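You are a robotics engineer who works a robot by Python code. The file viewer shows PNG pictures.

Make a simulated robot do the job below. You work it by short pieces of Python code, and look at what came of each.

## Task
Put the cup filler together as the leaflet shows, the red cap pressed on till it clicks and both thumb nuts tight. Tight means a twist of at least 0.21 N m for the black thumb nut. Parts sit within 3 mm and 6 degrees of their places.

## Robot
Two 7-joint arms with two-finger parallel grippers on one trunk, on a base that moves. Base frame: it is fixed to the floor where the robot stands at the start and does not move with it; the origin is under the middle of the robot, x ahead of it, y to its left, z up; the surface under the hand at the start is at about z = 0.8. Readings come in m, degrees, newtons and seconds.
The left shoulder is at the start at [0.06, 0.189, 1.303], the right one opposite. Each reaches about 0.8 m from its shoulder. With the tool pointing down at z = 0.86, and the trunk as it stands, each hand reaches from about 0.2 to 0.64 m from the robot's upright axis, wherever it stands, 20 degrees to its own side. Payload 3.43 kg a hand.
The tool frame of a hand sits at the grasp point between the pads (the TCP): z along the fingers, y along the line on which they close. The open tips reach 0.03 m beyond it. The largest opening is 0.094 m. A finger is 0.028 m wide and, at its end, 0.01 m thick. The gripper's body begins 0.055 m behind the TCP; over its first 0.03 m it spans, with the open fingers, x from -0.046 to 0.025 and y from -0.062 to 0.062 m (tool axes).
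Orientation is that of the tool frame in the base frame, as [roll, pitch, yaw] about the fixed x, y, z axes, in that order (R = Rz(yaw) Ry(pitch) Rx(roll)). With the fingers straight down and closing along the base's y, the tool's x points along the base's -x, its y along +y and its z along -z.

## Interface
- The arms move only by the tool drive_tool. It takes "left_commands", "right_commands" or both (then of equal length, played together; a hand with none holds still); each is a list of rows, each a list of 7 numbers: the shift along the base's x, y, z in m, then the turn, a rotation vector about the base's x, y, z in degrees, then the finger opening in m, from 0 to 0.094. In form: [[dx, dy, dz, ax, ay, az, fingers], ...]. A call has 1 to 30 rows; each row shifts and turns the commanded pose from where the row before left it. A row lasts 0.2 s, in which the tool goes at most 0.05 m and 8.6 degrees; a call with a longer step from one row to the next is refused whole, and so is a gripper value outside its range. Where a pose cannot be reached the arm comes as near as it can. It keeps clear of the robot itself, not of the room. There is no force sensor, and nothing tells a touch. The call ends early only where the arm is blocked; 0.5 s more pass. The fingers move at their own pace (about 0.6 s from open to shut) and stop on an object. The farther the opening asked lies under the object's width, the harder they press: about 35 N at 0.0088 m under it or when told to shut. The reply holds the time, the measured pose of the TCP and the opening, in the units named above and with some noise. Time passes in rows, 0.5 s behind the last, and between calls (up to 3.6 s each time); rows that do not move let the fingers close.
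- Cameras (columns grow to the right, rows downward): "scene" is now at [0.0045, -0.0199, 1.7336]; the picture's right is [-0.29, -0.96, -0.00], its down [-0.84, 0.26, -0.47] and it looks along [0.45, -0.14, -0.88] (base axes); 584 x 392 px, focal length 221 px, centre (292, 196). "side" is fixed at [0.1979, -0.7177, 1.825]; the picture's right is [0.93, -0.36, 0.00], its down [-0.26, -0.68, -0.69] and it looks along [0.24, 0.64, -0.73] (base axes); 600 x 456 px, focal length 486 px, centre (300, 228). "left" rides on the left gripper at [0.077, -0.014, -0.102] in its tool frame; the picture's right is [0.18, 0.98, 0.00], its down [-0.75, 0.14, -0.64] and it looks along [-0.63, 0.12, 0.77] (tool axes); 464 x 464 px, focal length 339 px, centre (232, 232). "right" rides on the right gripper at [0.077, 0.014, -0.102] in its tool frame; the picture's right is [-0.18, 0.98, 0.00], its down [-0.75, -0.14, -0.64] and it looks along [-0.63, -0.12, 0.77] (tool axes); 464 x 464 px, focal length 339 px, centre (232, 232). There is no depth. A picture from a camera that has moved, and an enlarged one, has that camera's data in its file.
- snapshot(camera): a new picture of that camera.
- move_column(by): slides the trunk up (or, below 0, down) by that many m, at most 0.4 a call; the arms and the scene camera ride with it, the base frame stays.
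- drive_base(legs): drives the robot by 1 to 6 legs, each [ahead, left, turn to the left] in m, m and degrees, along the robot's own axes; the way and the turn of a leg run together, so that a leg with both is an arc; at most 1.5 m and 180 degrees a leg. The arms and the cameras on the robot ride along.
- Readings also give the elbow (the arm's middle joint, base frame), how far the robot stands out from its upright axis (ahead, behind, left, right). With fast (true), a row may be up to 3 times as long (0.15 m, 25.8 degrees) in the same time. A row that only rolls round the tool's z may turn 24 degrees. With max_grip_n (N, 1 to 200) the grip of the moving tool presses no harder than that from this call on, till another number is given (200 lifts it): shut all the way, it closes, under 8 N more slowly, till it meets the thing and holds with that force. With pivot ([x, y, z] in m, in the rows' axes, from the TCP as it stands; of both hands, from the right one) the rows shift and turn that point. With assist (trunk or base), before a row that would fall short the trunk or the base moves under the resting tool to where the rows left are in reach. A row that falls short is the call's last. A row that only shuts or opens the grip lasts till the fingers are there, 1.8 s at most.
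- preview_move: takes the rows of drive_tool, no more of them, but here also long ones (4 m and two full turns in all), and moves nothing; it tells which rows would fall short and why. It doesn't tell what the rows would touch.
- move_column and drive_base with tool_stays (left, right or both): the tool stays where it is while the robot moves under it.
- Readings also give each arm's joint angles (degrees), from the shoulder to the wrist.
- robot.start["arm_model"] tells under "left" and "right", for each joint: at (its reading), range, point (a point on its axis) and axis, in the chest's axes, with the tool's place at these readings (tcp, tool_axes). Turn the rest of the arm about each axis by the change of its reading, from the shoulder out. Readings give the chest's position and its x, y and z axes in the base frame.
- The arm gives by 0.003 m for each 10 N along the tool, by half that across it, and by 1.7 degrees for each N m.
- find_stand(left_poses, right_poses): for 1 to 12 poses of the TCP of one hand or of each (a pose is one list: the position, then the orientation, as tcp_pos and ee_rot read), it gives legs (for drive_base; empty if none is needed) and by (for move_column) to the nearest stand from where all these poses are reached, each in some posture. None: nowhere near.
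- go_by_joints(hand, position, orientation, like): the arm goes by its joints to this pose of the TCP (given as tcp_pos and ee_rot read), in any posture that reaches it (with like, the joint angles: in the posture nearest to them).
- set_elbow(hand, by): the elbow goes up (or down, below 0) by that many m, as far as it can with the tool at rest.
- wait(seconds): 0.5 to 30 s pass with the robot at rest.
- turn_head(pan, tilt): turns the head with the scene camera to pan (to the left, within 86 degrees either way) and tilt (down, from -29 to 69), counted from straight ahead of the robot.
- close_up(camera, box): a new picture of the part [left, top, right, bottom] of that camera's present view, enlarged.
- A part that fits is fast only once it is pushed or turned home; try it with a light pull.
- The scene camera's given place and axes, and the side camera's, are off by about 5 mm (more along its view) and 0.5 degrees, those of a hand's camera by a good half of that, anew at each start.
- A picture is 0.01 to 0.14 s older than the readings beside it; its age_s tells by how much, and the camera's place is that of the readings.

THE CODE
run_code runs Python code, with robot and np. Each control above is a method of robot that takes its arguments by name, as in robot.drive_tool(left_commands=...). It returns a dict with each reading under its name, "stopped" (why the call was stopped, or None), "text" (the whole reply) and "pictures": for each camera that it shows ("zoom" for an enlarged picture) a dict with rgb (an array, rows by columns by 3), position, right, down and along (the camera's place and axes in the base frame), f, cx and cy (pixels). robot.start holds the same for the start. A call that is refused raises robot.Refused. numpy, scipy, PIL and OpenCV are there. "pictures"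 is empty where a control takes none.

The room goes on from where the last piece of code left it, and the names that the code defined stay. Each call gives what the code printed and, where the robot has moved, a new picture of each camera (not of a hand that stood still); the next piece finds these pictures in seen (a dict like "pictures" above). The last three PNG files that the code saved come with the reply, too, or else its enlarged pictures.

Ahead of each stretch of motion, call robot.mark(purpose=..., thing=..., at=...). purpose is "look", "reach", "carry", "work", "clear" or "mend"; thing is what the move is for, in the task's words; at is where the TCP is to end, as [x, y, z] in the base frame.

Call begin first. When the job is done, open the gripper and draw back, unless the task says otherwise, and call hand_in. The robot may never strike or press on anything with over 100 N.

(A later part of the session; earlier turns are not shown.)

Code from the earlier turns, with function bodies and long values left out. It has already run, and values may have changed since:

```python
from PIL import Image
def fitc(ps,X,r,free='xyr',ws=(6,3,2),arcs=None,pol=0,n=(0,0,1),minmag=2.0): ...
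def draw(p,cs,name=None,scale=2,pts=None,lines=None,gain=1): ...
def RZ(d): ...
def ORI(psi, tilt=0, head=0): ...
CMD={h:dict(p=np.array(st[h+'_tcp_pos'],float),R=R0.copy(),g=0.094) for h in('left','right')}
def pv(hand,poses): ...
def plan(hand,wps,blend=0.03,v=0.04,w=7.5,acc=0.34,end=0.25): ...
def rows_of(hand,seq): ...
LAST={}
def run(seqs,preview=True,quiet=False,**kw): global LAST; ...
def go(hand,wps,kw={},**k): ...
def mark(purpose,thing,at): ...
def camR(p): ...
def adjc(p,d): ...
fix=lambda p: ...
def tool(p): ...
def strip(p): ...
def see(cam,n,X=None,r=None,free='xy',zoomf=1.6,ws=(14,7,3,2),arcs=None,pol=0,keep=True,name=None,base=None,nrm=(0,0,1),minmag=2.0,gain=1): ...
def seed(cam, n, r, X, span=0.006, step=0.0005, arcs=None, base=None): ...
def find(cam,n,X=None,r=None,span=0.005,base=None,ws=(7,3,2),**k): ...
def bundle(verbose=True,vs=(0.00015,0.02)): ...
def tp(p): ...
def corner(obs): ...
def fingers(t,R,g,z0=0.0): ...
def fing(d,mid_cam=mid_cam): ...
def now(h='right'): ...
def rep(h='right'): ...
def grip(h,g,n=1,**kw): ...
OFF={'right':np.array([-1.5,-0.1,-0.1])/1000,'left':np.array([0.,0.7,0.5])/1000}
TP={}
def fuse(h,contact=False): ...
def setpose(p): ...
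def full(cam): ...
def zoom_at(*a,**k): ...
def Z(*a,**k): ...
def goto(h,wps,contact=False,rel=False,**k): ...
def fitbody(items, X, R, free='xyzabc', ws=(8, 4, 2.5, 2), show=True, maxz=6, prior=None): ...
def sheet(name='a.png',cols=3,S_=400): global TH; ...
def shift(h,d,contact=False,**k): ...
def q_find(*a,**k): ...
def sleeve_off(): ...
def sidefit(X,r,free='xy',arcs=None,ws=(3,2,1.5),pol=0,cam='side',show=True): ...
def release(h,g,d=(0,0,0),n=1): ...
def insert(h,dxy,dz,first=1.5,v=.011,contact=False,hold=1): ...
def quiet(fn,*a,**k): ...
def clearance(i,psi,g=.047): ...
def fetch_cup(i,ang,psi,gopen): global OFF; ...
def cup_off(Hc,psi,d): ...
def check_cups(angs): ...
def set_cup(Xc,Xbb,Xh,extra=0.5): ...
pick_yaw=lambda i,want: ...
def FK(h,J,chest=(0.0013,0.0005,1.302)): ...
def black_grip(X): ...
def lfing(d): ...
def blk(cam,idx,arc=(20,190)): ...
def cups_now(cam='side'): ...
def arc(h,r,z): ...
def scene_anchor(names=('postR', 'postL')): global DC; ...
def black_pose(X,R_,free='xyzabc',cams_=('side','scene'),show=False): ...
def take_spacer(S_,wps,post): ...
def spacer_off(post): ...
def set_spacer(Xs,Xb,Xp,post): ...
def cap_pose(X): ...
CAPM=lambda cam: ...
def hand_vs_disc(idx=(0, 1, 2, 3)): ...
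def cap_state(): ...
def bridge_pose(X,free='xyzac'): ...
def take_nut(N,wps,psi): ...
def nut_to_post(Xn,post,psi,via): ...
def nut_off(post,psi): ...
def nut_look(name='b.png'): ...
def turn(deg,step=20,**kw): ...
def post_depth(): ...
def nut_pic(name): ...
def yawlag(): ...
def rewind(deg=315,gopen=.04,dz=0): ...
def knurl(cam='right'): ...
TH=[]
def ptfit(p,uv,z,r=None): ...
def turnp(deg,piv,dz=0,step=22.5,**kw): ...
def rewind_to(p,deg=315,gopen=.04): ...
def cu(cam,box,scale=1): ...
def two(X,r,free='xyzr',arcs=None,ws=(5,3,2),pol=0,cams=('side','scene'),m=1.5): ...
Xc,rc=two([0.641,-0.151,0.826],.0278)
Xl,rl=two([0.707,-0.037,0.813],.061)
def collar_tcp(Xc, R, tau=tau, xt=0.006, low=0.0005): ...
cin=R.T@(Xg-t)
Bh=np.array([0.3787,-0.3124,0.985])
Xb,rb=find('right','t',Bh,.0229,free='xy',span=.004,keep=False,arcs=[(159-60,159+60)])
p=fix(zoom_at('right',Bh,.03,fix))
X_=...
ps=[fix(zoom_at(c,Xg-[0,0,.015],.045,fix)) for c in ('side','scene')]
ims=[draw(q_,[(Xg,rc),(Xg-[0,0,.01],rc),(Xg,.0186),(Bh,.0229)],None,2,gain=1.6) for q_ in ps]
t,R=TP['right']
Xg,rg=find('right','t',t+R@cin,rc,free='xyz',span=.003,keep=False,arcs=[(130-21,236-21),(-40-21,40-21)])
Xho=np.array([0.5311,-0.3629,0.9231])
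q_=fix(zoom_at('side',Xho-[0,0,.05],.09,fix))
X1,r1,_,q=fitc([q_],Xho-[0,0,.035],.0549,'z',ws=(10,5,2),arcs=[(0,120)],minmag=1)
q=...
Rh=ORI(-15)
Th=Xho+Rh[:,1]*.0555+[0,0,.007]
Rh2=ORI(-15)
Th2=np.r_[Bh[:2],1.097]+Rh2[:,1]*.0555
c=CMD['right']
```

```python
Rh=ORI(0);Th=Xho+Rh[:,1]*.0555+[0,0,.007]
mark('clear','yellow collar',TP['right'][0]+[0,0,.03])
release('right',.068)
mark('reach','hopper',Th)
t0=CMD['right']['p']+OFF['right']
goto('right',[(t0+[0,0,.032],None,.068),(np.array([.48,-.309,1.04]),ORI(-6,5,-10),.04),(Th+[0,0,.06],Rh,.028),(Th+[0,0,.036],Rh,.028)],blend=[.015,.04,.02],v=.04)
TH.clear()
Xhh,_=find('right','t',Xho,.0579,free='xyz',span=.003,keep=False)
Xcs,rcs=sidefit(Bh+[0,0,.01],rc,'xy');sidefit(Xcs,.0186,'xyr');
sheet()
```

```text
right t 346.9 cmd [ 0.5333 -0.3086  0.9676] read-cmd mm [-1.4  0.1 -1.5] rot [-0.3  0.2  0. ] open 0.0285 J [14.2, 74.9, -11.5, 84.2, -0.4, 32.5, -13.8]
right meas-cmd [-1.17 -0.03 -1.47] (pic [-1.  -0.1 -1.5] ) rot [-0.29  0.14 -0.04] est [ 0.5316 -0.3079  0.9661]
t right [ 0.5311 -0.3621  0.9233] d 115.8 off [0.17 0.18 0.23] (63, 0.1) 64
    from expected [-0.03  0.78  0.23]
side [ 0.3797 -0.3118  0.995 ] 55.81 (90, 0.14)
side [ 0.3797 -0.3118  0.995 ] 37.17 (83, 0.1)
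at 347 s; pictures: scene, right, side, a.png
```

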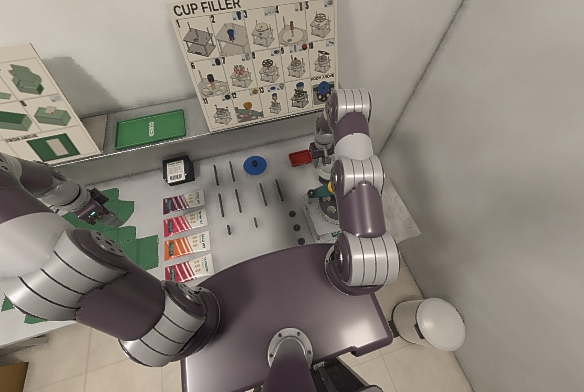

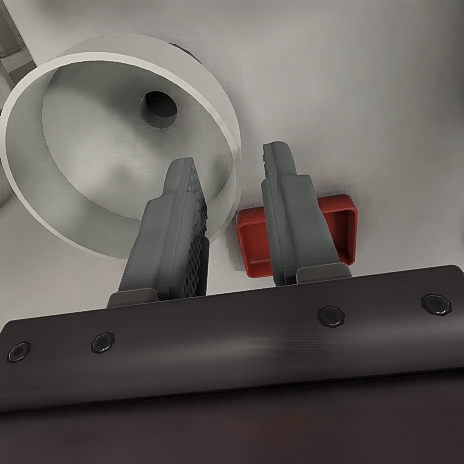

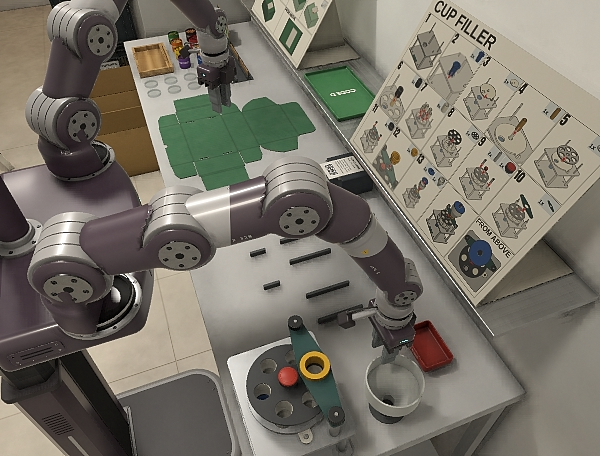

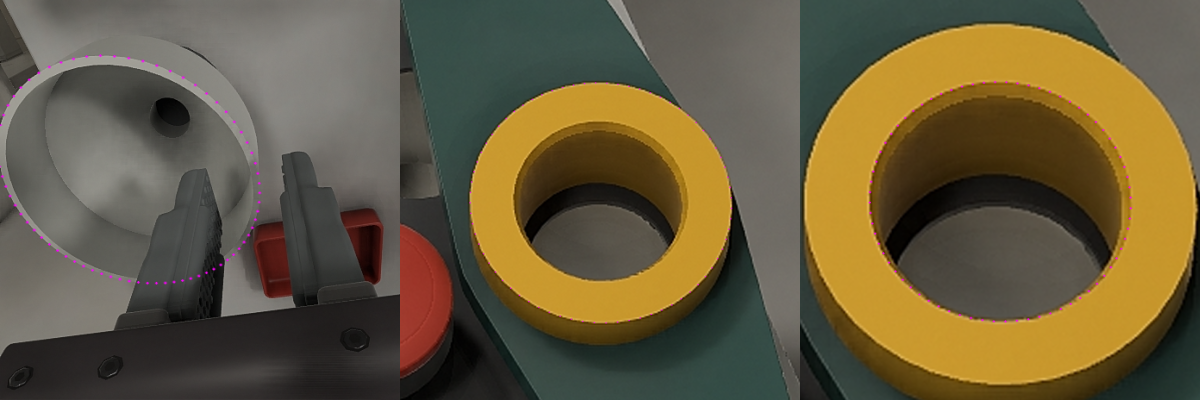

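```python
Th=Xhh+Rh[:,1]*.0555+[0,0,.007]
mark('reach','hopper',Th)
goto('right',[(Th,Rh,.02)],rel=True,v=.022)
t,R=TP['right']
TH.clear();X_,_=find('right','t',Xhh,.0579,free='xyz',span=.002,keep=False);print('hopper in tool',R.T@(X_-t)*1000)
grip('right',0.0,max_grip_n=40)
t,R=fuse('right',True)
Xg,_=find('right','t',Xhh,.0579,free='xyz',span=.003,keep=False);print('hopper in tool',R.T@(Xg-t)*1000)
sidefit(Xho,.0579,'xy')
sheet()
```

```text
right t 348.3 cmd [ 0.5328 -0.3072  0.9318] read-cmd mm [-2.2  0.4 -1.8] rot [ 0.1 -0.1 -0.1] open 0.0203 J [14.2, 79.5, -10.3, 80.6, 0.4, 30.0, -14.5]
right meas-cmd [-1.68  0.17 -1.61] (pic [-1.2 -0.1 -1.4] ) rot [ 0.1  -0.16 -0.14] est [ 0.531  -0.3067  0.9303]
t right [ 0.5327 -0.3631  0.9202] d 115.8 off [ 1.26 -0.22 -3.16] (33, 0.46) 51
    from expected [ 1.66 -1.02 -3.16]
hopper in tool [ -1.7939 -56.4216  10.0345]
right t 348.9 cmd [ 0.5328 -0.3072  0.9318] read-cmd mm [-2.   0.9 -1.7] rot [ 0.1 -0.1 -0.1] open 0.0042 J [14.1, 79.5, -10.3, 80.6, 0.3, 30.0, -14.3]
right meas-cmd [-1.51  0.64 -1.47] (pic [-1.   0.3 -1.3] ) rot [ 0.08 -0.14 -0.13] est [ 0.5313 -0.3066  0.9303]
t right [ 0.5346 -0.3651  0.9189] d 115.8 off [ 0.88 -1.97 -4.44] (26, 0.29) 38
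    from expected [ 3.48 -2.97 -4.44]
hopper in tool [ -3.3708 -58.4829  11.3472]
side [ 0.5303 -0.3617  0.9231] 115.8 (70, 0.09)
at 349 s; pictures: scene, right, side, a.png
```

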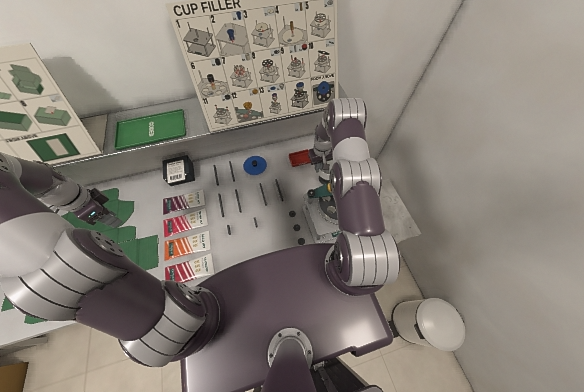

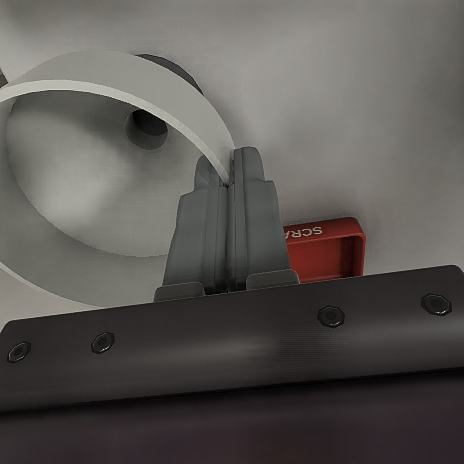

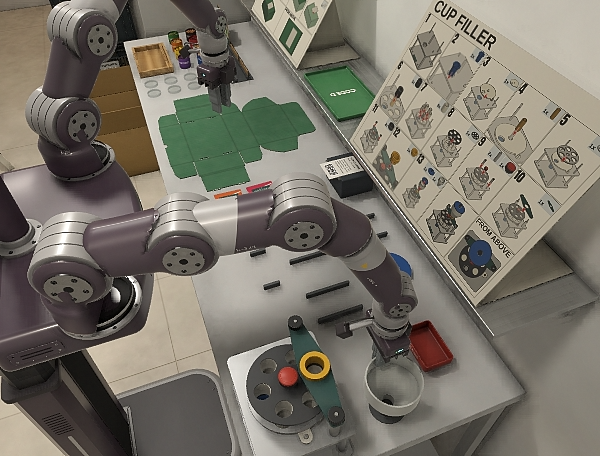

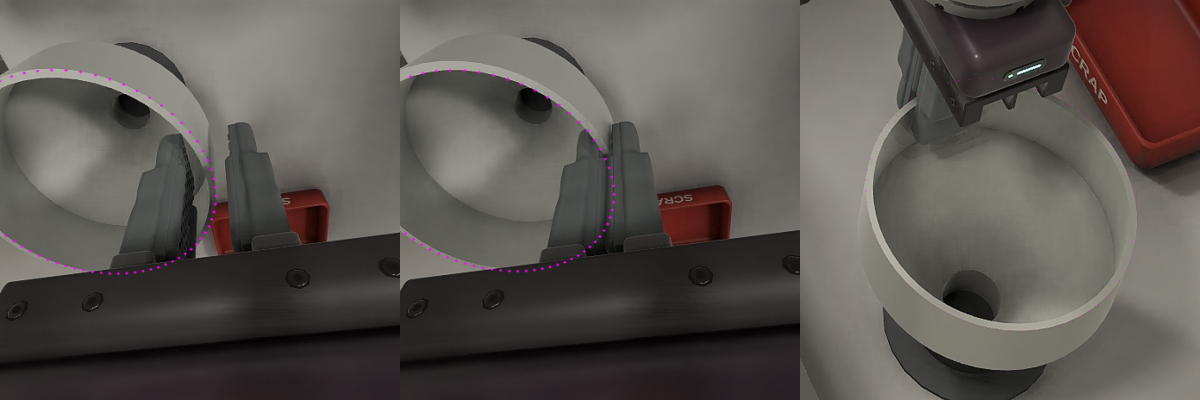

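```python
hin=np.array([0.0005,-0.0553,0.0072])
Ch=np.array([0.3790,-0.3121,0.995])
Td=Ch+[0,0,.119+.012]-Rh@hin
mark('carry','hopper into the collar',Ch+[0,0,.098]-Rh@hin)
t0=CMD['right']['p']+OFF['right']
goto('right',[(t0+[0,0,.055],Rh),(np.array([.505,-.298,1.07]),Rh),(np.array([.46,-.282,1.142]),Rh),(Td+[0,0,.004],Rh),(Td,Rh)],blend=[.02,.04,.035,.01],v=.034,acc=.25,end=.2)
t,R=TP['right']
TH.clear()
Xs,_=sidefit(t+R@hin,.0579,'xy');sidefit(t+R@hin,.0549,'xy')
sheet()
q_=fix(zoom_at('side',Xs-[0,0,.06],.1,fix));draw(q_,[(Xs,.0579),(Xs-[0,0,.0964],.0127),(Xs-[0,0,.119],.0157),(Ch,rc)],'b.png',gain=1.4)
q_=fix(zoom_at('scene',Xs-[0,0,.06],.1,fix));draw(q_,[(Xs,.0579),(Xs-[0,0,.0964],.0127),(Xs-[0,0,.119],.0157),(Ch,rc)],'c.png',gain=1.4)
```

```text
right t 352.0 cmd [ 0.3813 -0.2574  1.1347] read-cmd mm [-1.3  1.1 -0.3] rot [ 0.2 -0.1 -0.1] open 0.0039 J [12.2, 29.6, -5.0, 129.5, 0.6, 25.8, -12.7]
right meas-cmd [-1.    0.95 -0.54] (pic [-0.7  0.8 -0.8] ) rot [ 0.21 -0.16 -0.1 ] est [ 0.3799 -0.2566  1.1336]
side [ 0.38   -0.312   1.1263] 115.8 (80, 0.19)
side [ 0.38   -0.312   1.1263] 109.8 (83, 0.13)
at 352 s; pictures: scene, right, side, a.png, b.png, c.png
```

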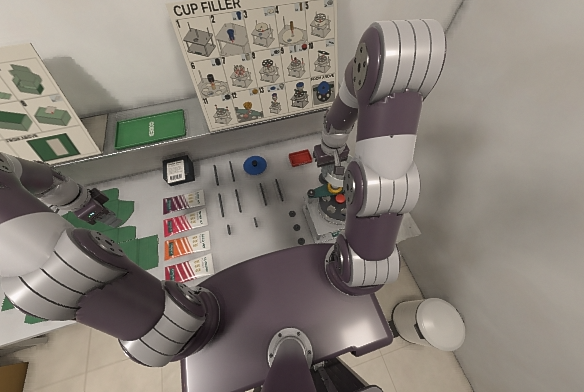

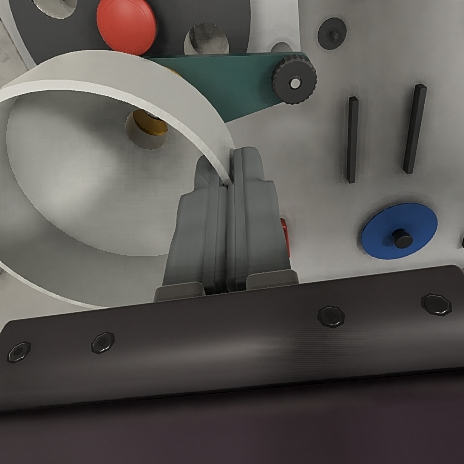

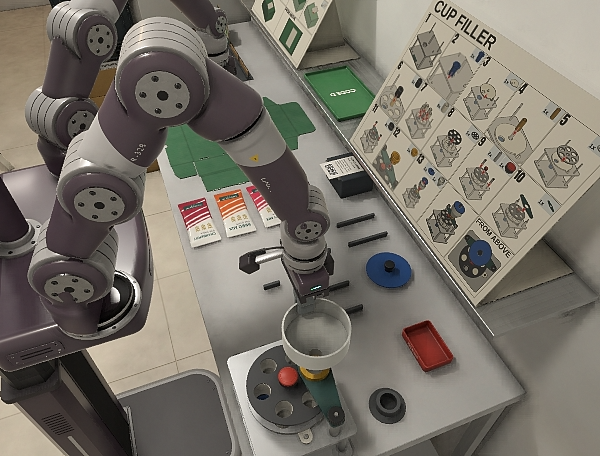

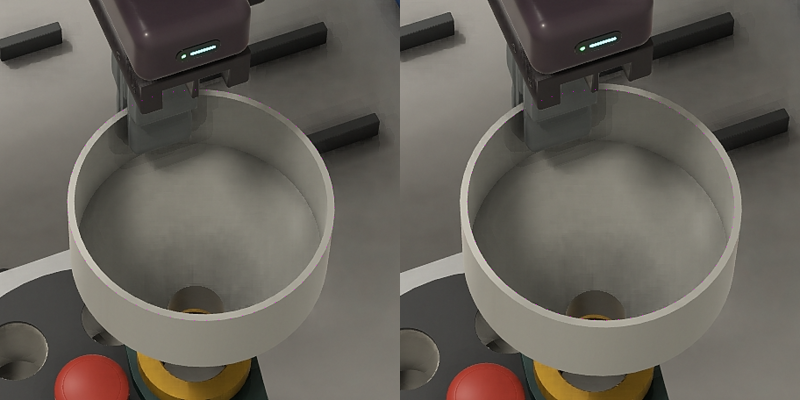

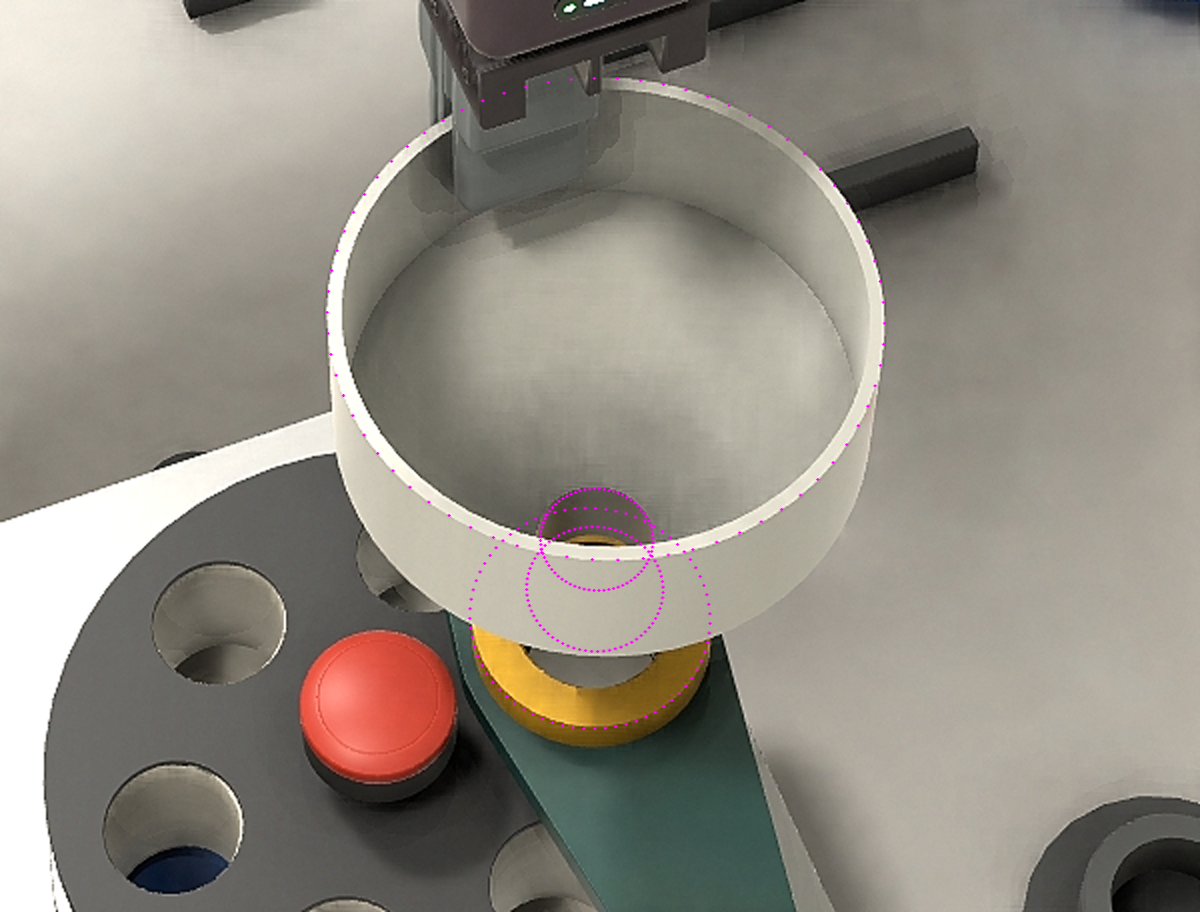

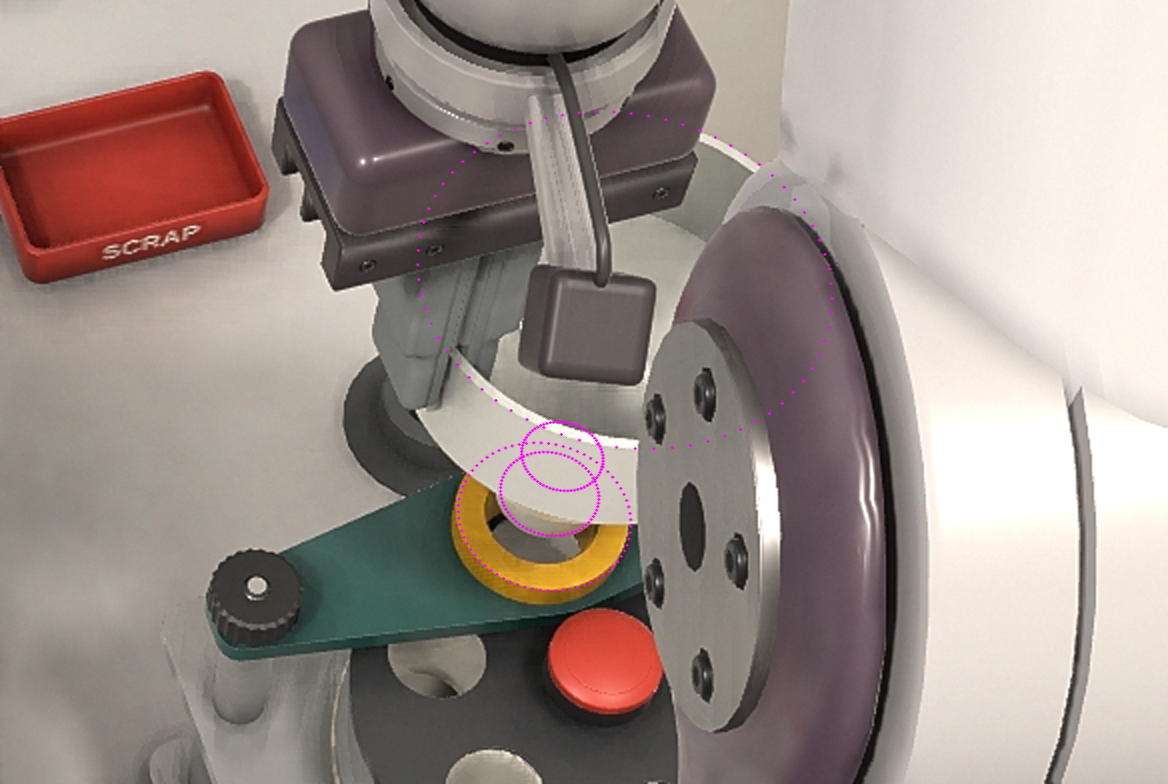

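```python
insert('right',[-0.8,-0.1],34.0,first=3,v=.018,contact=True)
t,R=TP['right']
TH.clear()
Xs,_=sidefit(t+R@hin,.0579,'xy');sidefit(t+R@hin,.0579,'xyz')
sheet()
q_=fix(zoom_at('scene',Xs-[0,0,.09],.05,fix));draw(q_,[(Xs-[0,0,.098],.0157),(Ch,rc),(Ch,.0186)],'c.png',gain=1.4)
```

```text
right t 353.4 cmd [ 0.3805 -0.2575  1.1007] read-cmd mm [-2.8  2.3  0.8] rot [ 0.1 -0.1 -0.1] open 0.0039 J [12.2, 33.7, -2.2, 129.0, 0.5, 19.4, -12.6]
right meas-cmd [-2.93  1.4   0.47] (pic [-3.   0.5  0.1] ) rot [ 0.06 -0.14 -0.12] est [ 0.3776 -0.2561  1.1012]
side [ 0.3779 -0.3124  1.0939] 115.8 (82, 0.14)
side [ 0.3781 -0.3121  1.0933] 115.8 (82, 0.12)
at 353 s; pictures: scene, right, side, a.png, c.png
```

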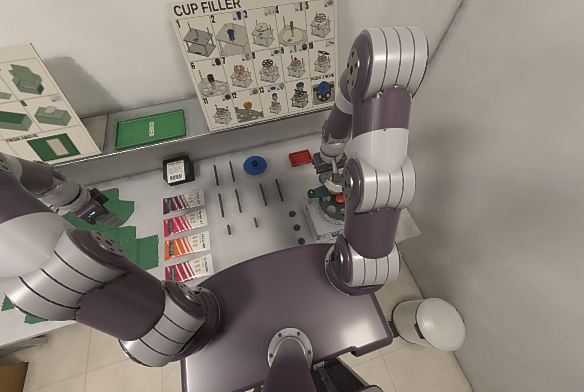

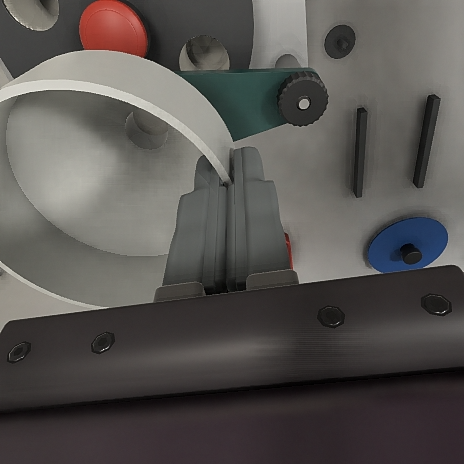

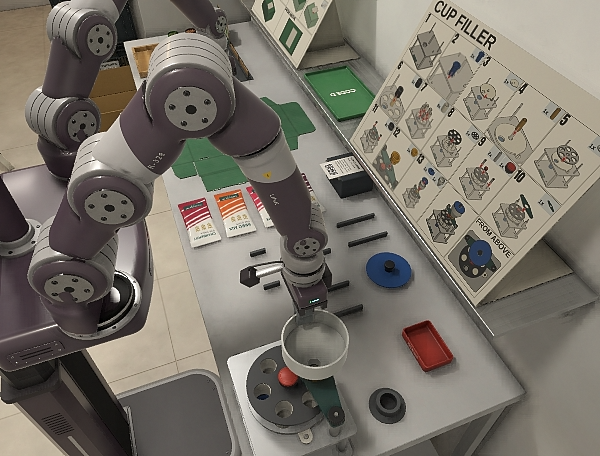

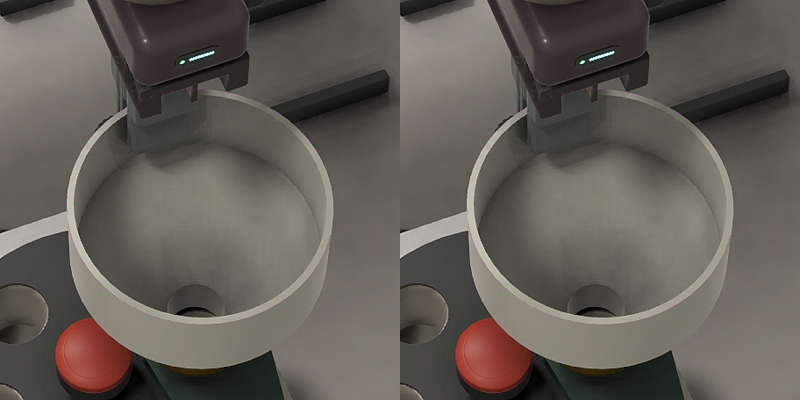

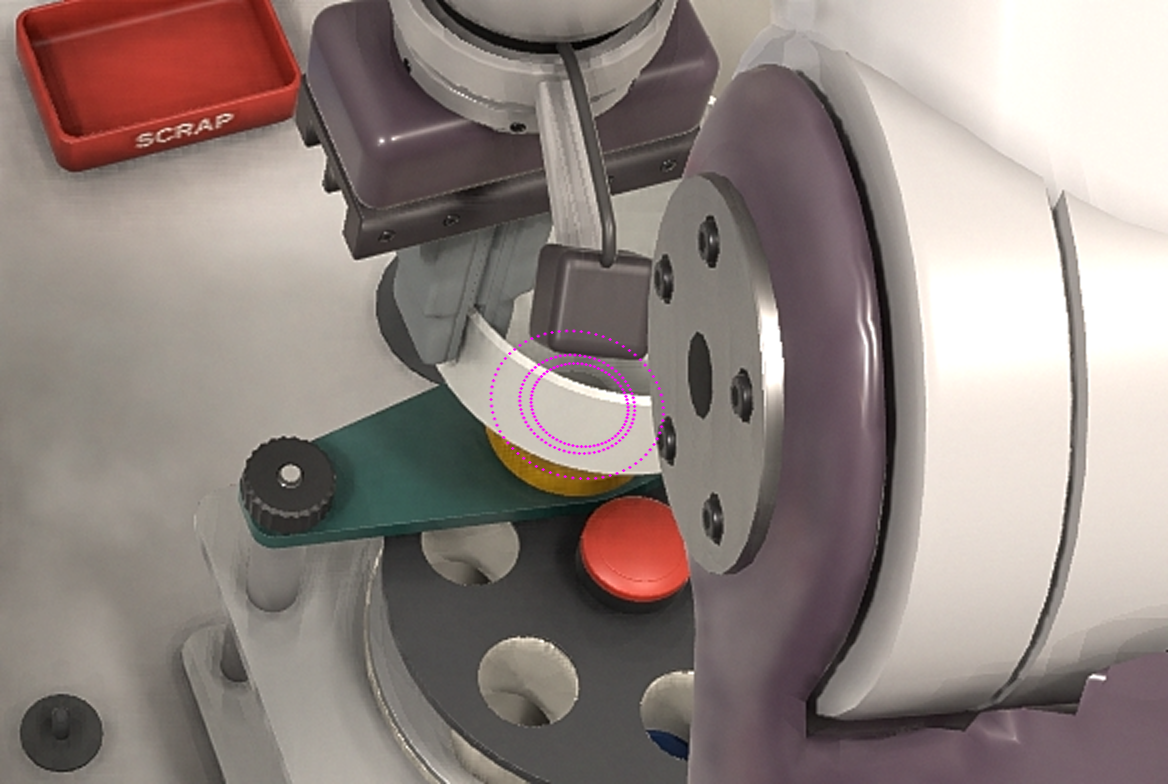

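```python
im0=full('right')['rgb'].copy()
shift('right',[0.5,0,-5.0],contact=True)
t,R=TP['right']
TH.clear()
Xs,_=sidefit(t+R@hin,.0579,'xy');sidefit(t+R@hin,.0579,'xyz')
sheet()
im1=full('right')['rgb'];Image.fromarray(np.hstack([im0,im1,np.clip(np.abs(im1.astype(int)-im0)*4,0,255).astype(np.uint8)])).save('b.png')
```

```text
right t 354.1 cmd [ 0.381  -0.2575  1.0957] read-cmd mm [-1.3  1.9  5.2] rot [-0.3  0.  -0.1] open 0.0039 J [11.9, 34.1, -2.1, 128.5, -0.8, 19.4, -11.0]
right meas-cmd [-1.62  2.02  4.85] (pic [-1.9  2.1  4.5] ) rot [-0.34 -0.07 -0.13] est [ 0.3794 -0.2555  1.1005]
side [ 0.3781 -0.311   1.0937] 115.8 (58, 0.29)
side [ 0.3786 -0.3098  1.0911] 115.8 (78, 0.3)
at 354 s; pictures: scene, side, a.png, b.png
```

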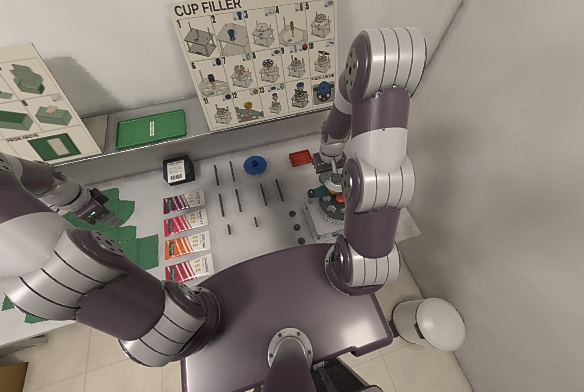

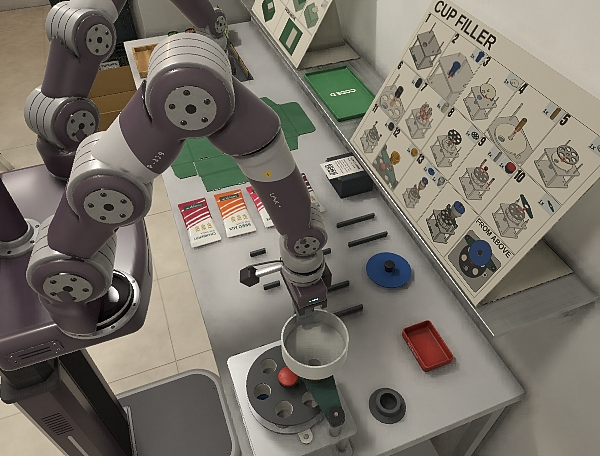

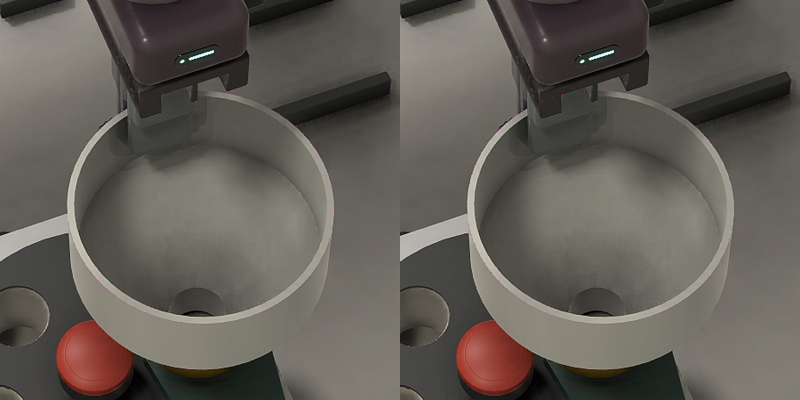

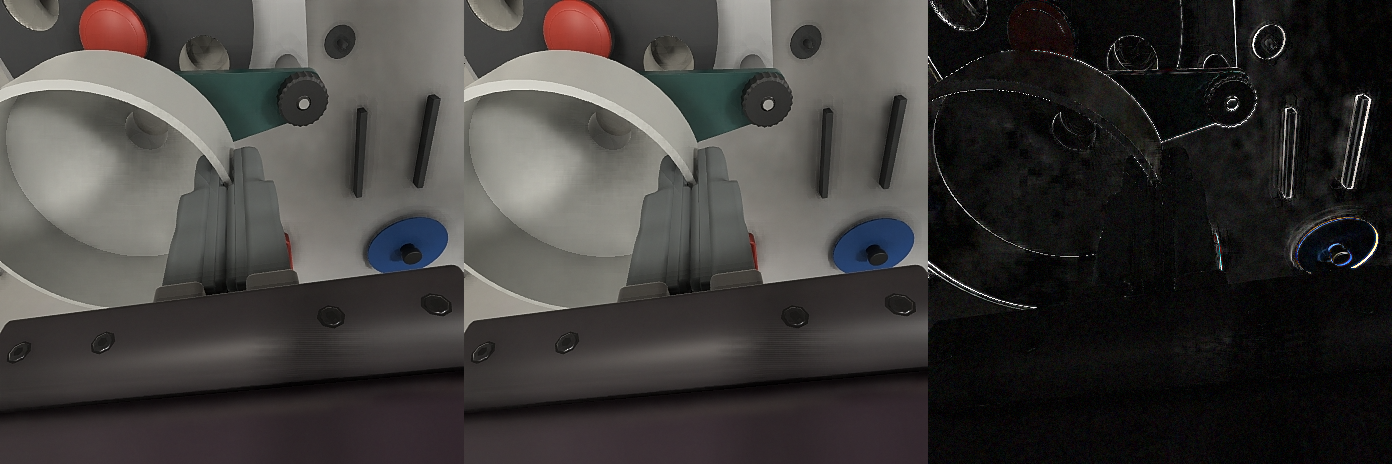

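```python
TH.clear()
Xst,rst=sidefit(np.r_[Xho[:2],.825],.025,'zr',ws=(10,5,2));sidefit(np.r_[Xho[:2],Xst[2]],.0175,'r',ws=(6,3,2))
Xl,rl=two(Xl,rl)
q_=fix(zoom_at('side',Xl+[0,0,.012],.03,fix))
draw(q_,[(np.r_[Xl[:2],.8335],.011),(np.r_[Xl[:2],.831],.013),(np.r_[Xl[:2],.823],.013),(Xl,.010)],'b.png',gain=2.5)
sheet()
def lid_tcp(Xl,R,tau,xt=.002,low=.003):
    zt,xtv=R[:,2],R[:,0];s=np.sin(np.radians(tau))
    tipz=Xl[2]+low+.014*s          # tip centre height
    # put the knob head's middle (z+15.5mm) on the line x_t=xt
    K=Xl+[0,0,.0155];d=(K[2]+xt*s-tipz)/np.cos(np.radians(tau))
    return K-xt*xtv-(.030-d)*zt,d
for tau_,dz in [(45,0),(40,.04),(35,.07),(30,.10)]:
    Rl=ORI(13,tau_,13);Tl,d=lid_tcp(Xl,Rl,tau_);Rl2=ORI(-21,tau_,-21);Tl2,_=lid_tcp(np.array([.3785,-.3125,1.0965]),Rl2,tau_)
    u=np.array([0,0,dz]);c=CMD['right']
    print(tau_,dz,Tl,round(d*1000,1),pv('right',[(c['p']+[0,0,.04],c['R']),(np.array([.5,-.12,1.05])+u,Rl),(Tl-.04*Rl[:,2]+u,Rl),(Tl+u,Rl),(Tl-.04*Rl[:,2]+u,Rl),(np.array([.5,-.12,1.05])+u,Rl),(np.array([.44,-.2,1.17])+u,ORI(-5,tau_,-5)),(Tl2+[0,0,.025]+u,Rl2),(Tl2+u,Rl2)]))
```

```text
side [ 0.5311 -0.3629  0.8218] 51.83 (65, 0.17)
side [ 0.5311 -0.3629  0.8218] 37.06 (21, 1.17)
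[ 0.7078 -0.0377  0.8119] 119.73 (155, 0.13)
45 0 [ 0.6924 -0.0412  0.846 ] 5.7 right hand would fall short: row 7, 8, 9 (row 7: joint 3, 5 at its end (1 is at the shoulder); short by 0.145 m and 18.0 degrees; another posture of the arm reaches the last pose; with assist the robot looks for a place from which the rows are in reach)
40 0.04 [ 0.6944 -0.0408  0.8469] 6.2 right hand would fall short: row 2, 5, 6, 7, 8, 9 (row 2: joint 3 at its end (1 is at the shoulder); short by 0.008 m and 2.0 degrees; another posture of the arm reaches the last pose; with assist the robot looks for a place from which the rows are in reach)
35 0.07 [ 0.6965 -0.0403  0.8475] 6.9 every row is in reach
30 0.1 [ 0.6986 -0.0398  0.8479] 7.5 every row is in reach
at 354 s; pictures: scene, side, b.png, a.png
```

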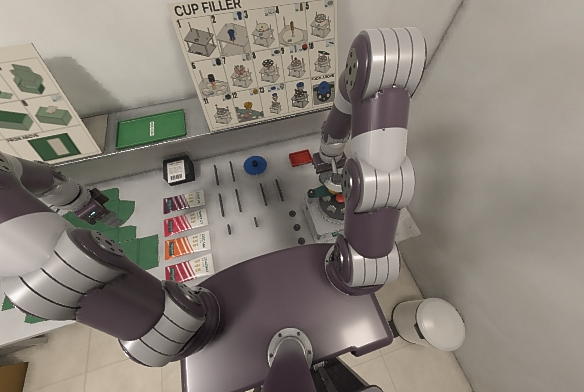

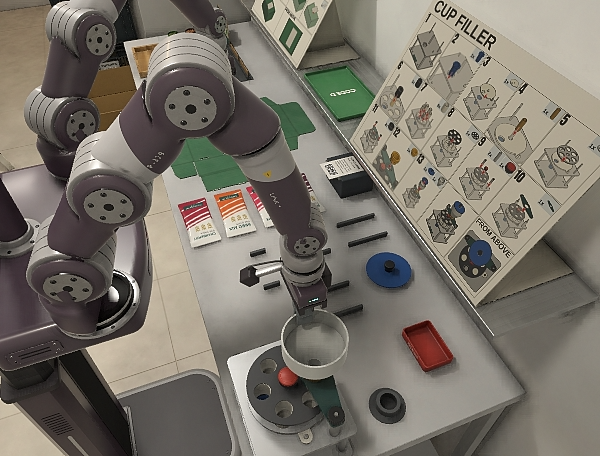

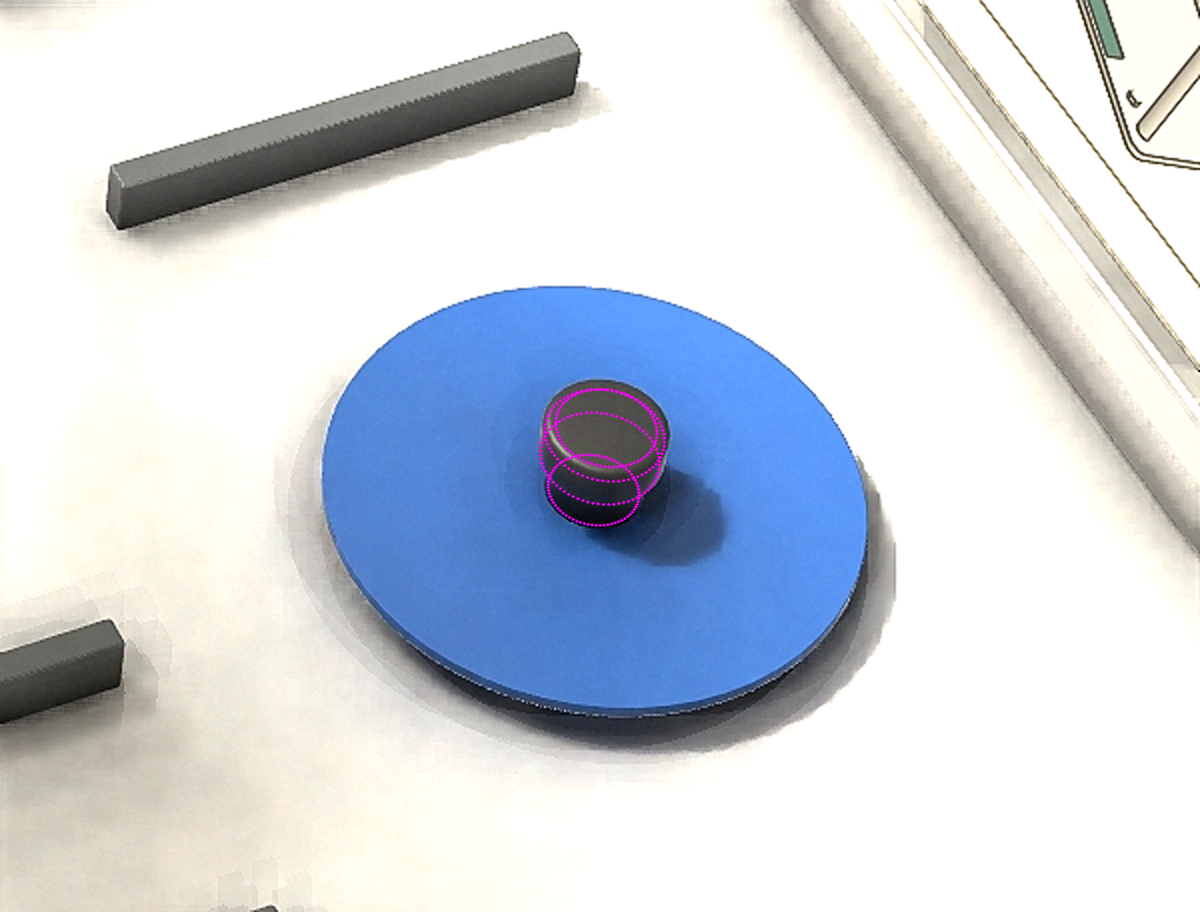

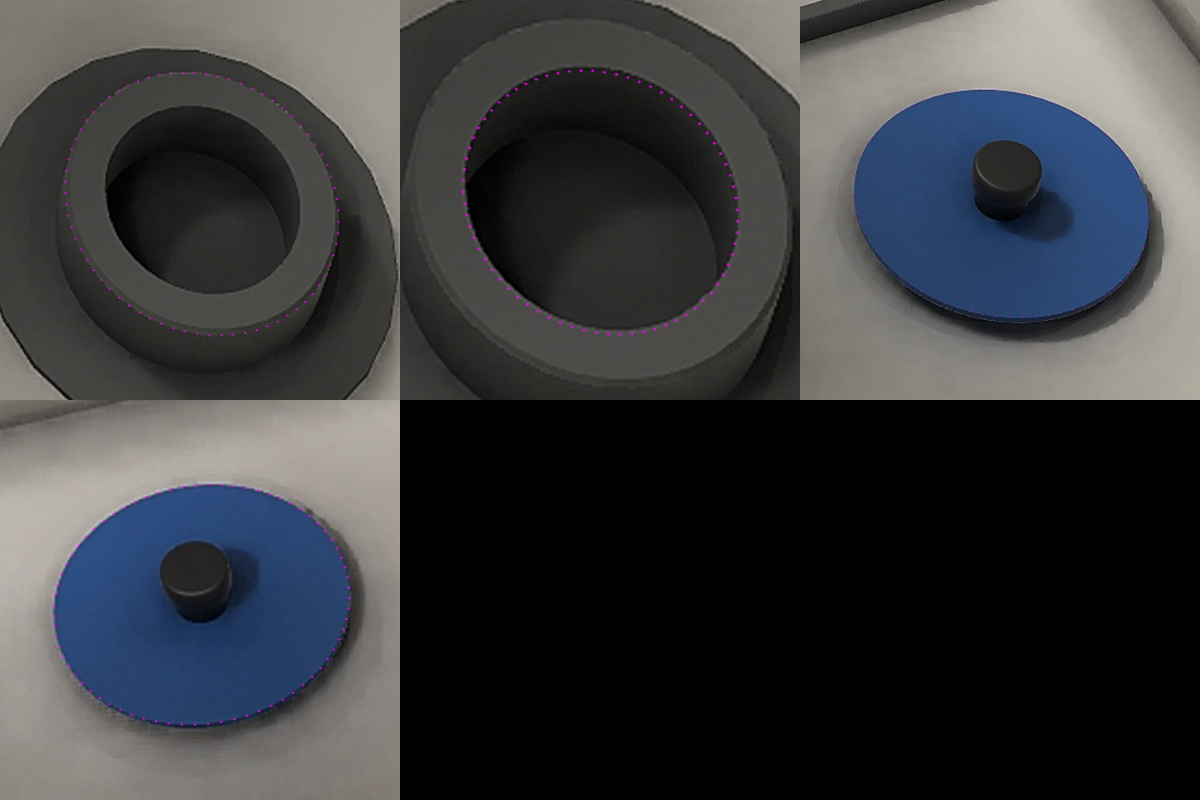

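```python
Image.fromarray(np.clip(cu('side',[385,150,485,260],2)*1.3,0,255).astype(np.uint8)).save('a.png')
Image.fromarray(np.clip(cu('scene',[255,85,340,128],2)*1.3,0,255).astype(np.uint8)).save('b.png')
```

```text
at 354 s; pictures: a.png, b.png
```

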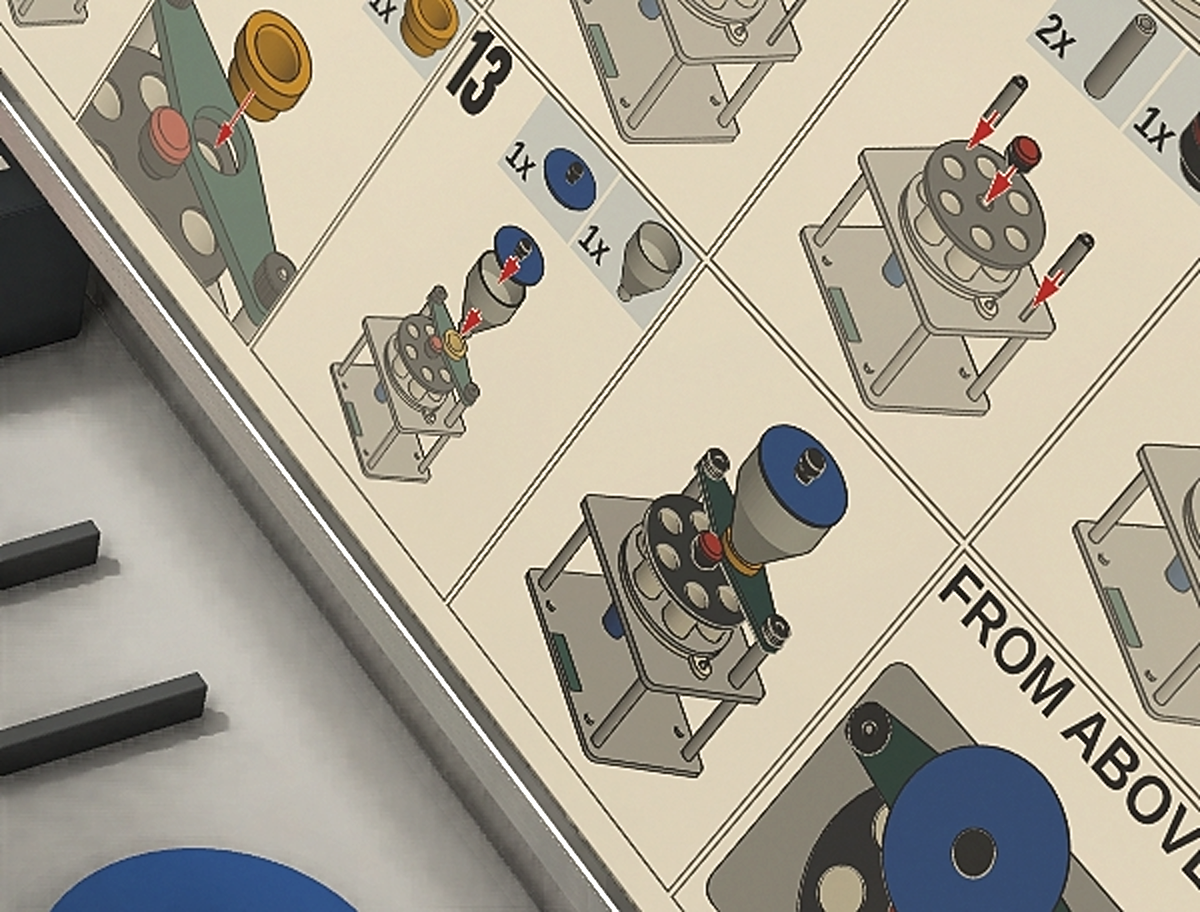

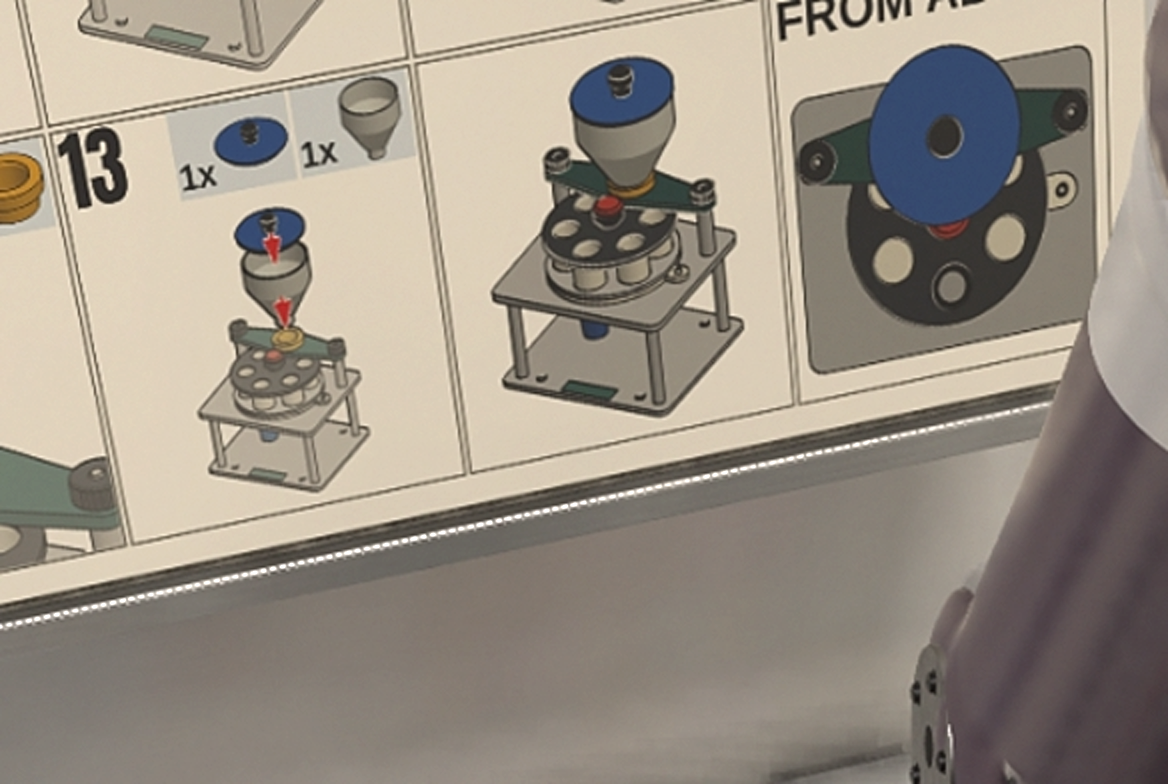

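```python
tau=30
def lid_tcp(Xl,R,tau=tau,xt=.002,low=.003):
    zt,xtv=R[:,2],R[:,0];s=np.sin(np.radians(tau))
    tipz=Xl[2]+low+.014*s
    K=Xl+[0,0,.018];d=(K[2]+xt*s-tipz)/np.cos(np.radians(tau))
    return K-xt*xtv-(.030-d)*zt
Rl=ORI(13,tau,13);Tl=lid_tcp(Xl,Rl);print(Tl)
mark('clear','hopper',TP['right'][0]+[0,0,.04])
release('right',.022,d=(0,-.5,5.5))
t0=CMD['right']['p']+OFF['right']
mark('reach','blue lid',Tl)
goto('right',[(t0+[0,0,.045],None,.022),(np.array([.43,-.19,1.155]),ORI(0,8,0),.035),(np.array([.53,-.10,1.10]),ORI(11,22,11),.05)],blend=[.015,.04],v=.04)
TH.clear()
Xs,_=two([.3785,-.3122,1.0935],.0579);two(Xs,.0549,ws=(3,2))
sheet()
print({k:LAST[k] for k in LAST if k not in('pictures','text')})
```

```text
[ 0.7    -0.0395  0.8479]
right t 357.4 cmd [ 0.5316 -0.1007  1.1012] read-cmd mm [-1.6  1.7  1.3] rot [-0.09 -0.02 -0.14] open 0.0499 J [-10.7, 43.4, -2.7, 110.8, 0.7, 6.4, -0.9]
right meas-cmd [-1.7   1.75  0.66] (pic [-1.8  1.8  0. ] ) rot [-0.05 -0.05 -0.13] est [ 0.5299 -0.0995  1.1008]
[ 0.3783 -0.3119  1.0922] 115.89 (94, 0.1)
[ 0.3778 -0.313   1.0943] 109.5 (96, 0.11)
{'stopped': None, 'clock': 357.4, 'left_tcp_pos': [0.4088, 0.4255, 1.1295], 'left_ee_rot': [-179.8, 0.1, 123.8], 'left_opening': 0.0259, 'left_joint angles': [34.3, 36.2, 4.7, 100.6, 0.2, 38.6, -90.5], 'left_elbow': [0.2478, 0.315, 1.527], 'right_tcp_pos': [0.53, -0.099, 1.1025], 'right_ee_rot': [-179.9, 22.0, -169.1], 'right_opening': 0.0499, 'right_joint angles': [-10.7, 43.4, -2.7, 110.8, 0.7, 6.4, -0.9], 'right_elbow': [0.2947, -0.1472, 1.5157], "right joints allow a turn about the tool's z of": [180.0, -170.0], 'trunk travel left (down, up)': [-0.873, 0.117], 'robot x, y, heading': [0.0002, -0.0013, 0.2], 'stands out': [0.559, 0.23, 0.507, 0.264], 'chest position': [0.0032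, 0.0012, 1.3009], 'chest axes': [[1.0, 0.0, -0.002], [0.0, 1.0, -0.0011], [0.002, 0.0011, 1.0]], 'head pan, tilt': [-16.9, 62.0]}
at 357 s; pictures: scene, right, side, a.png
```

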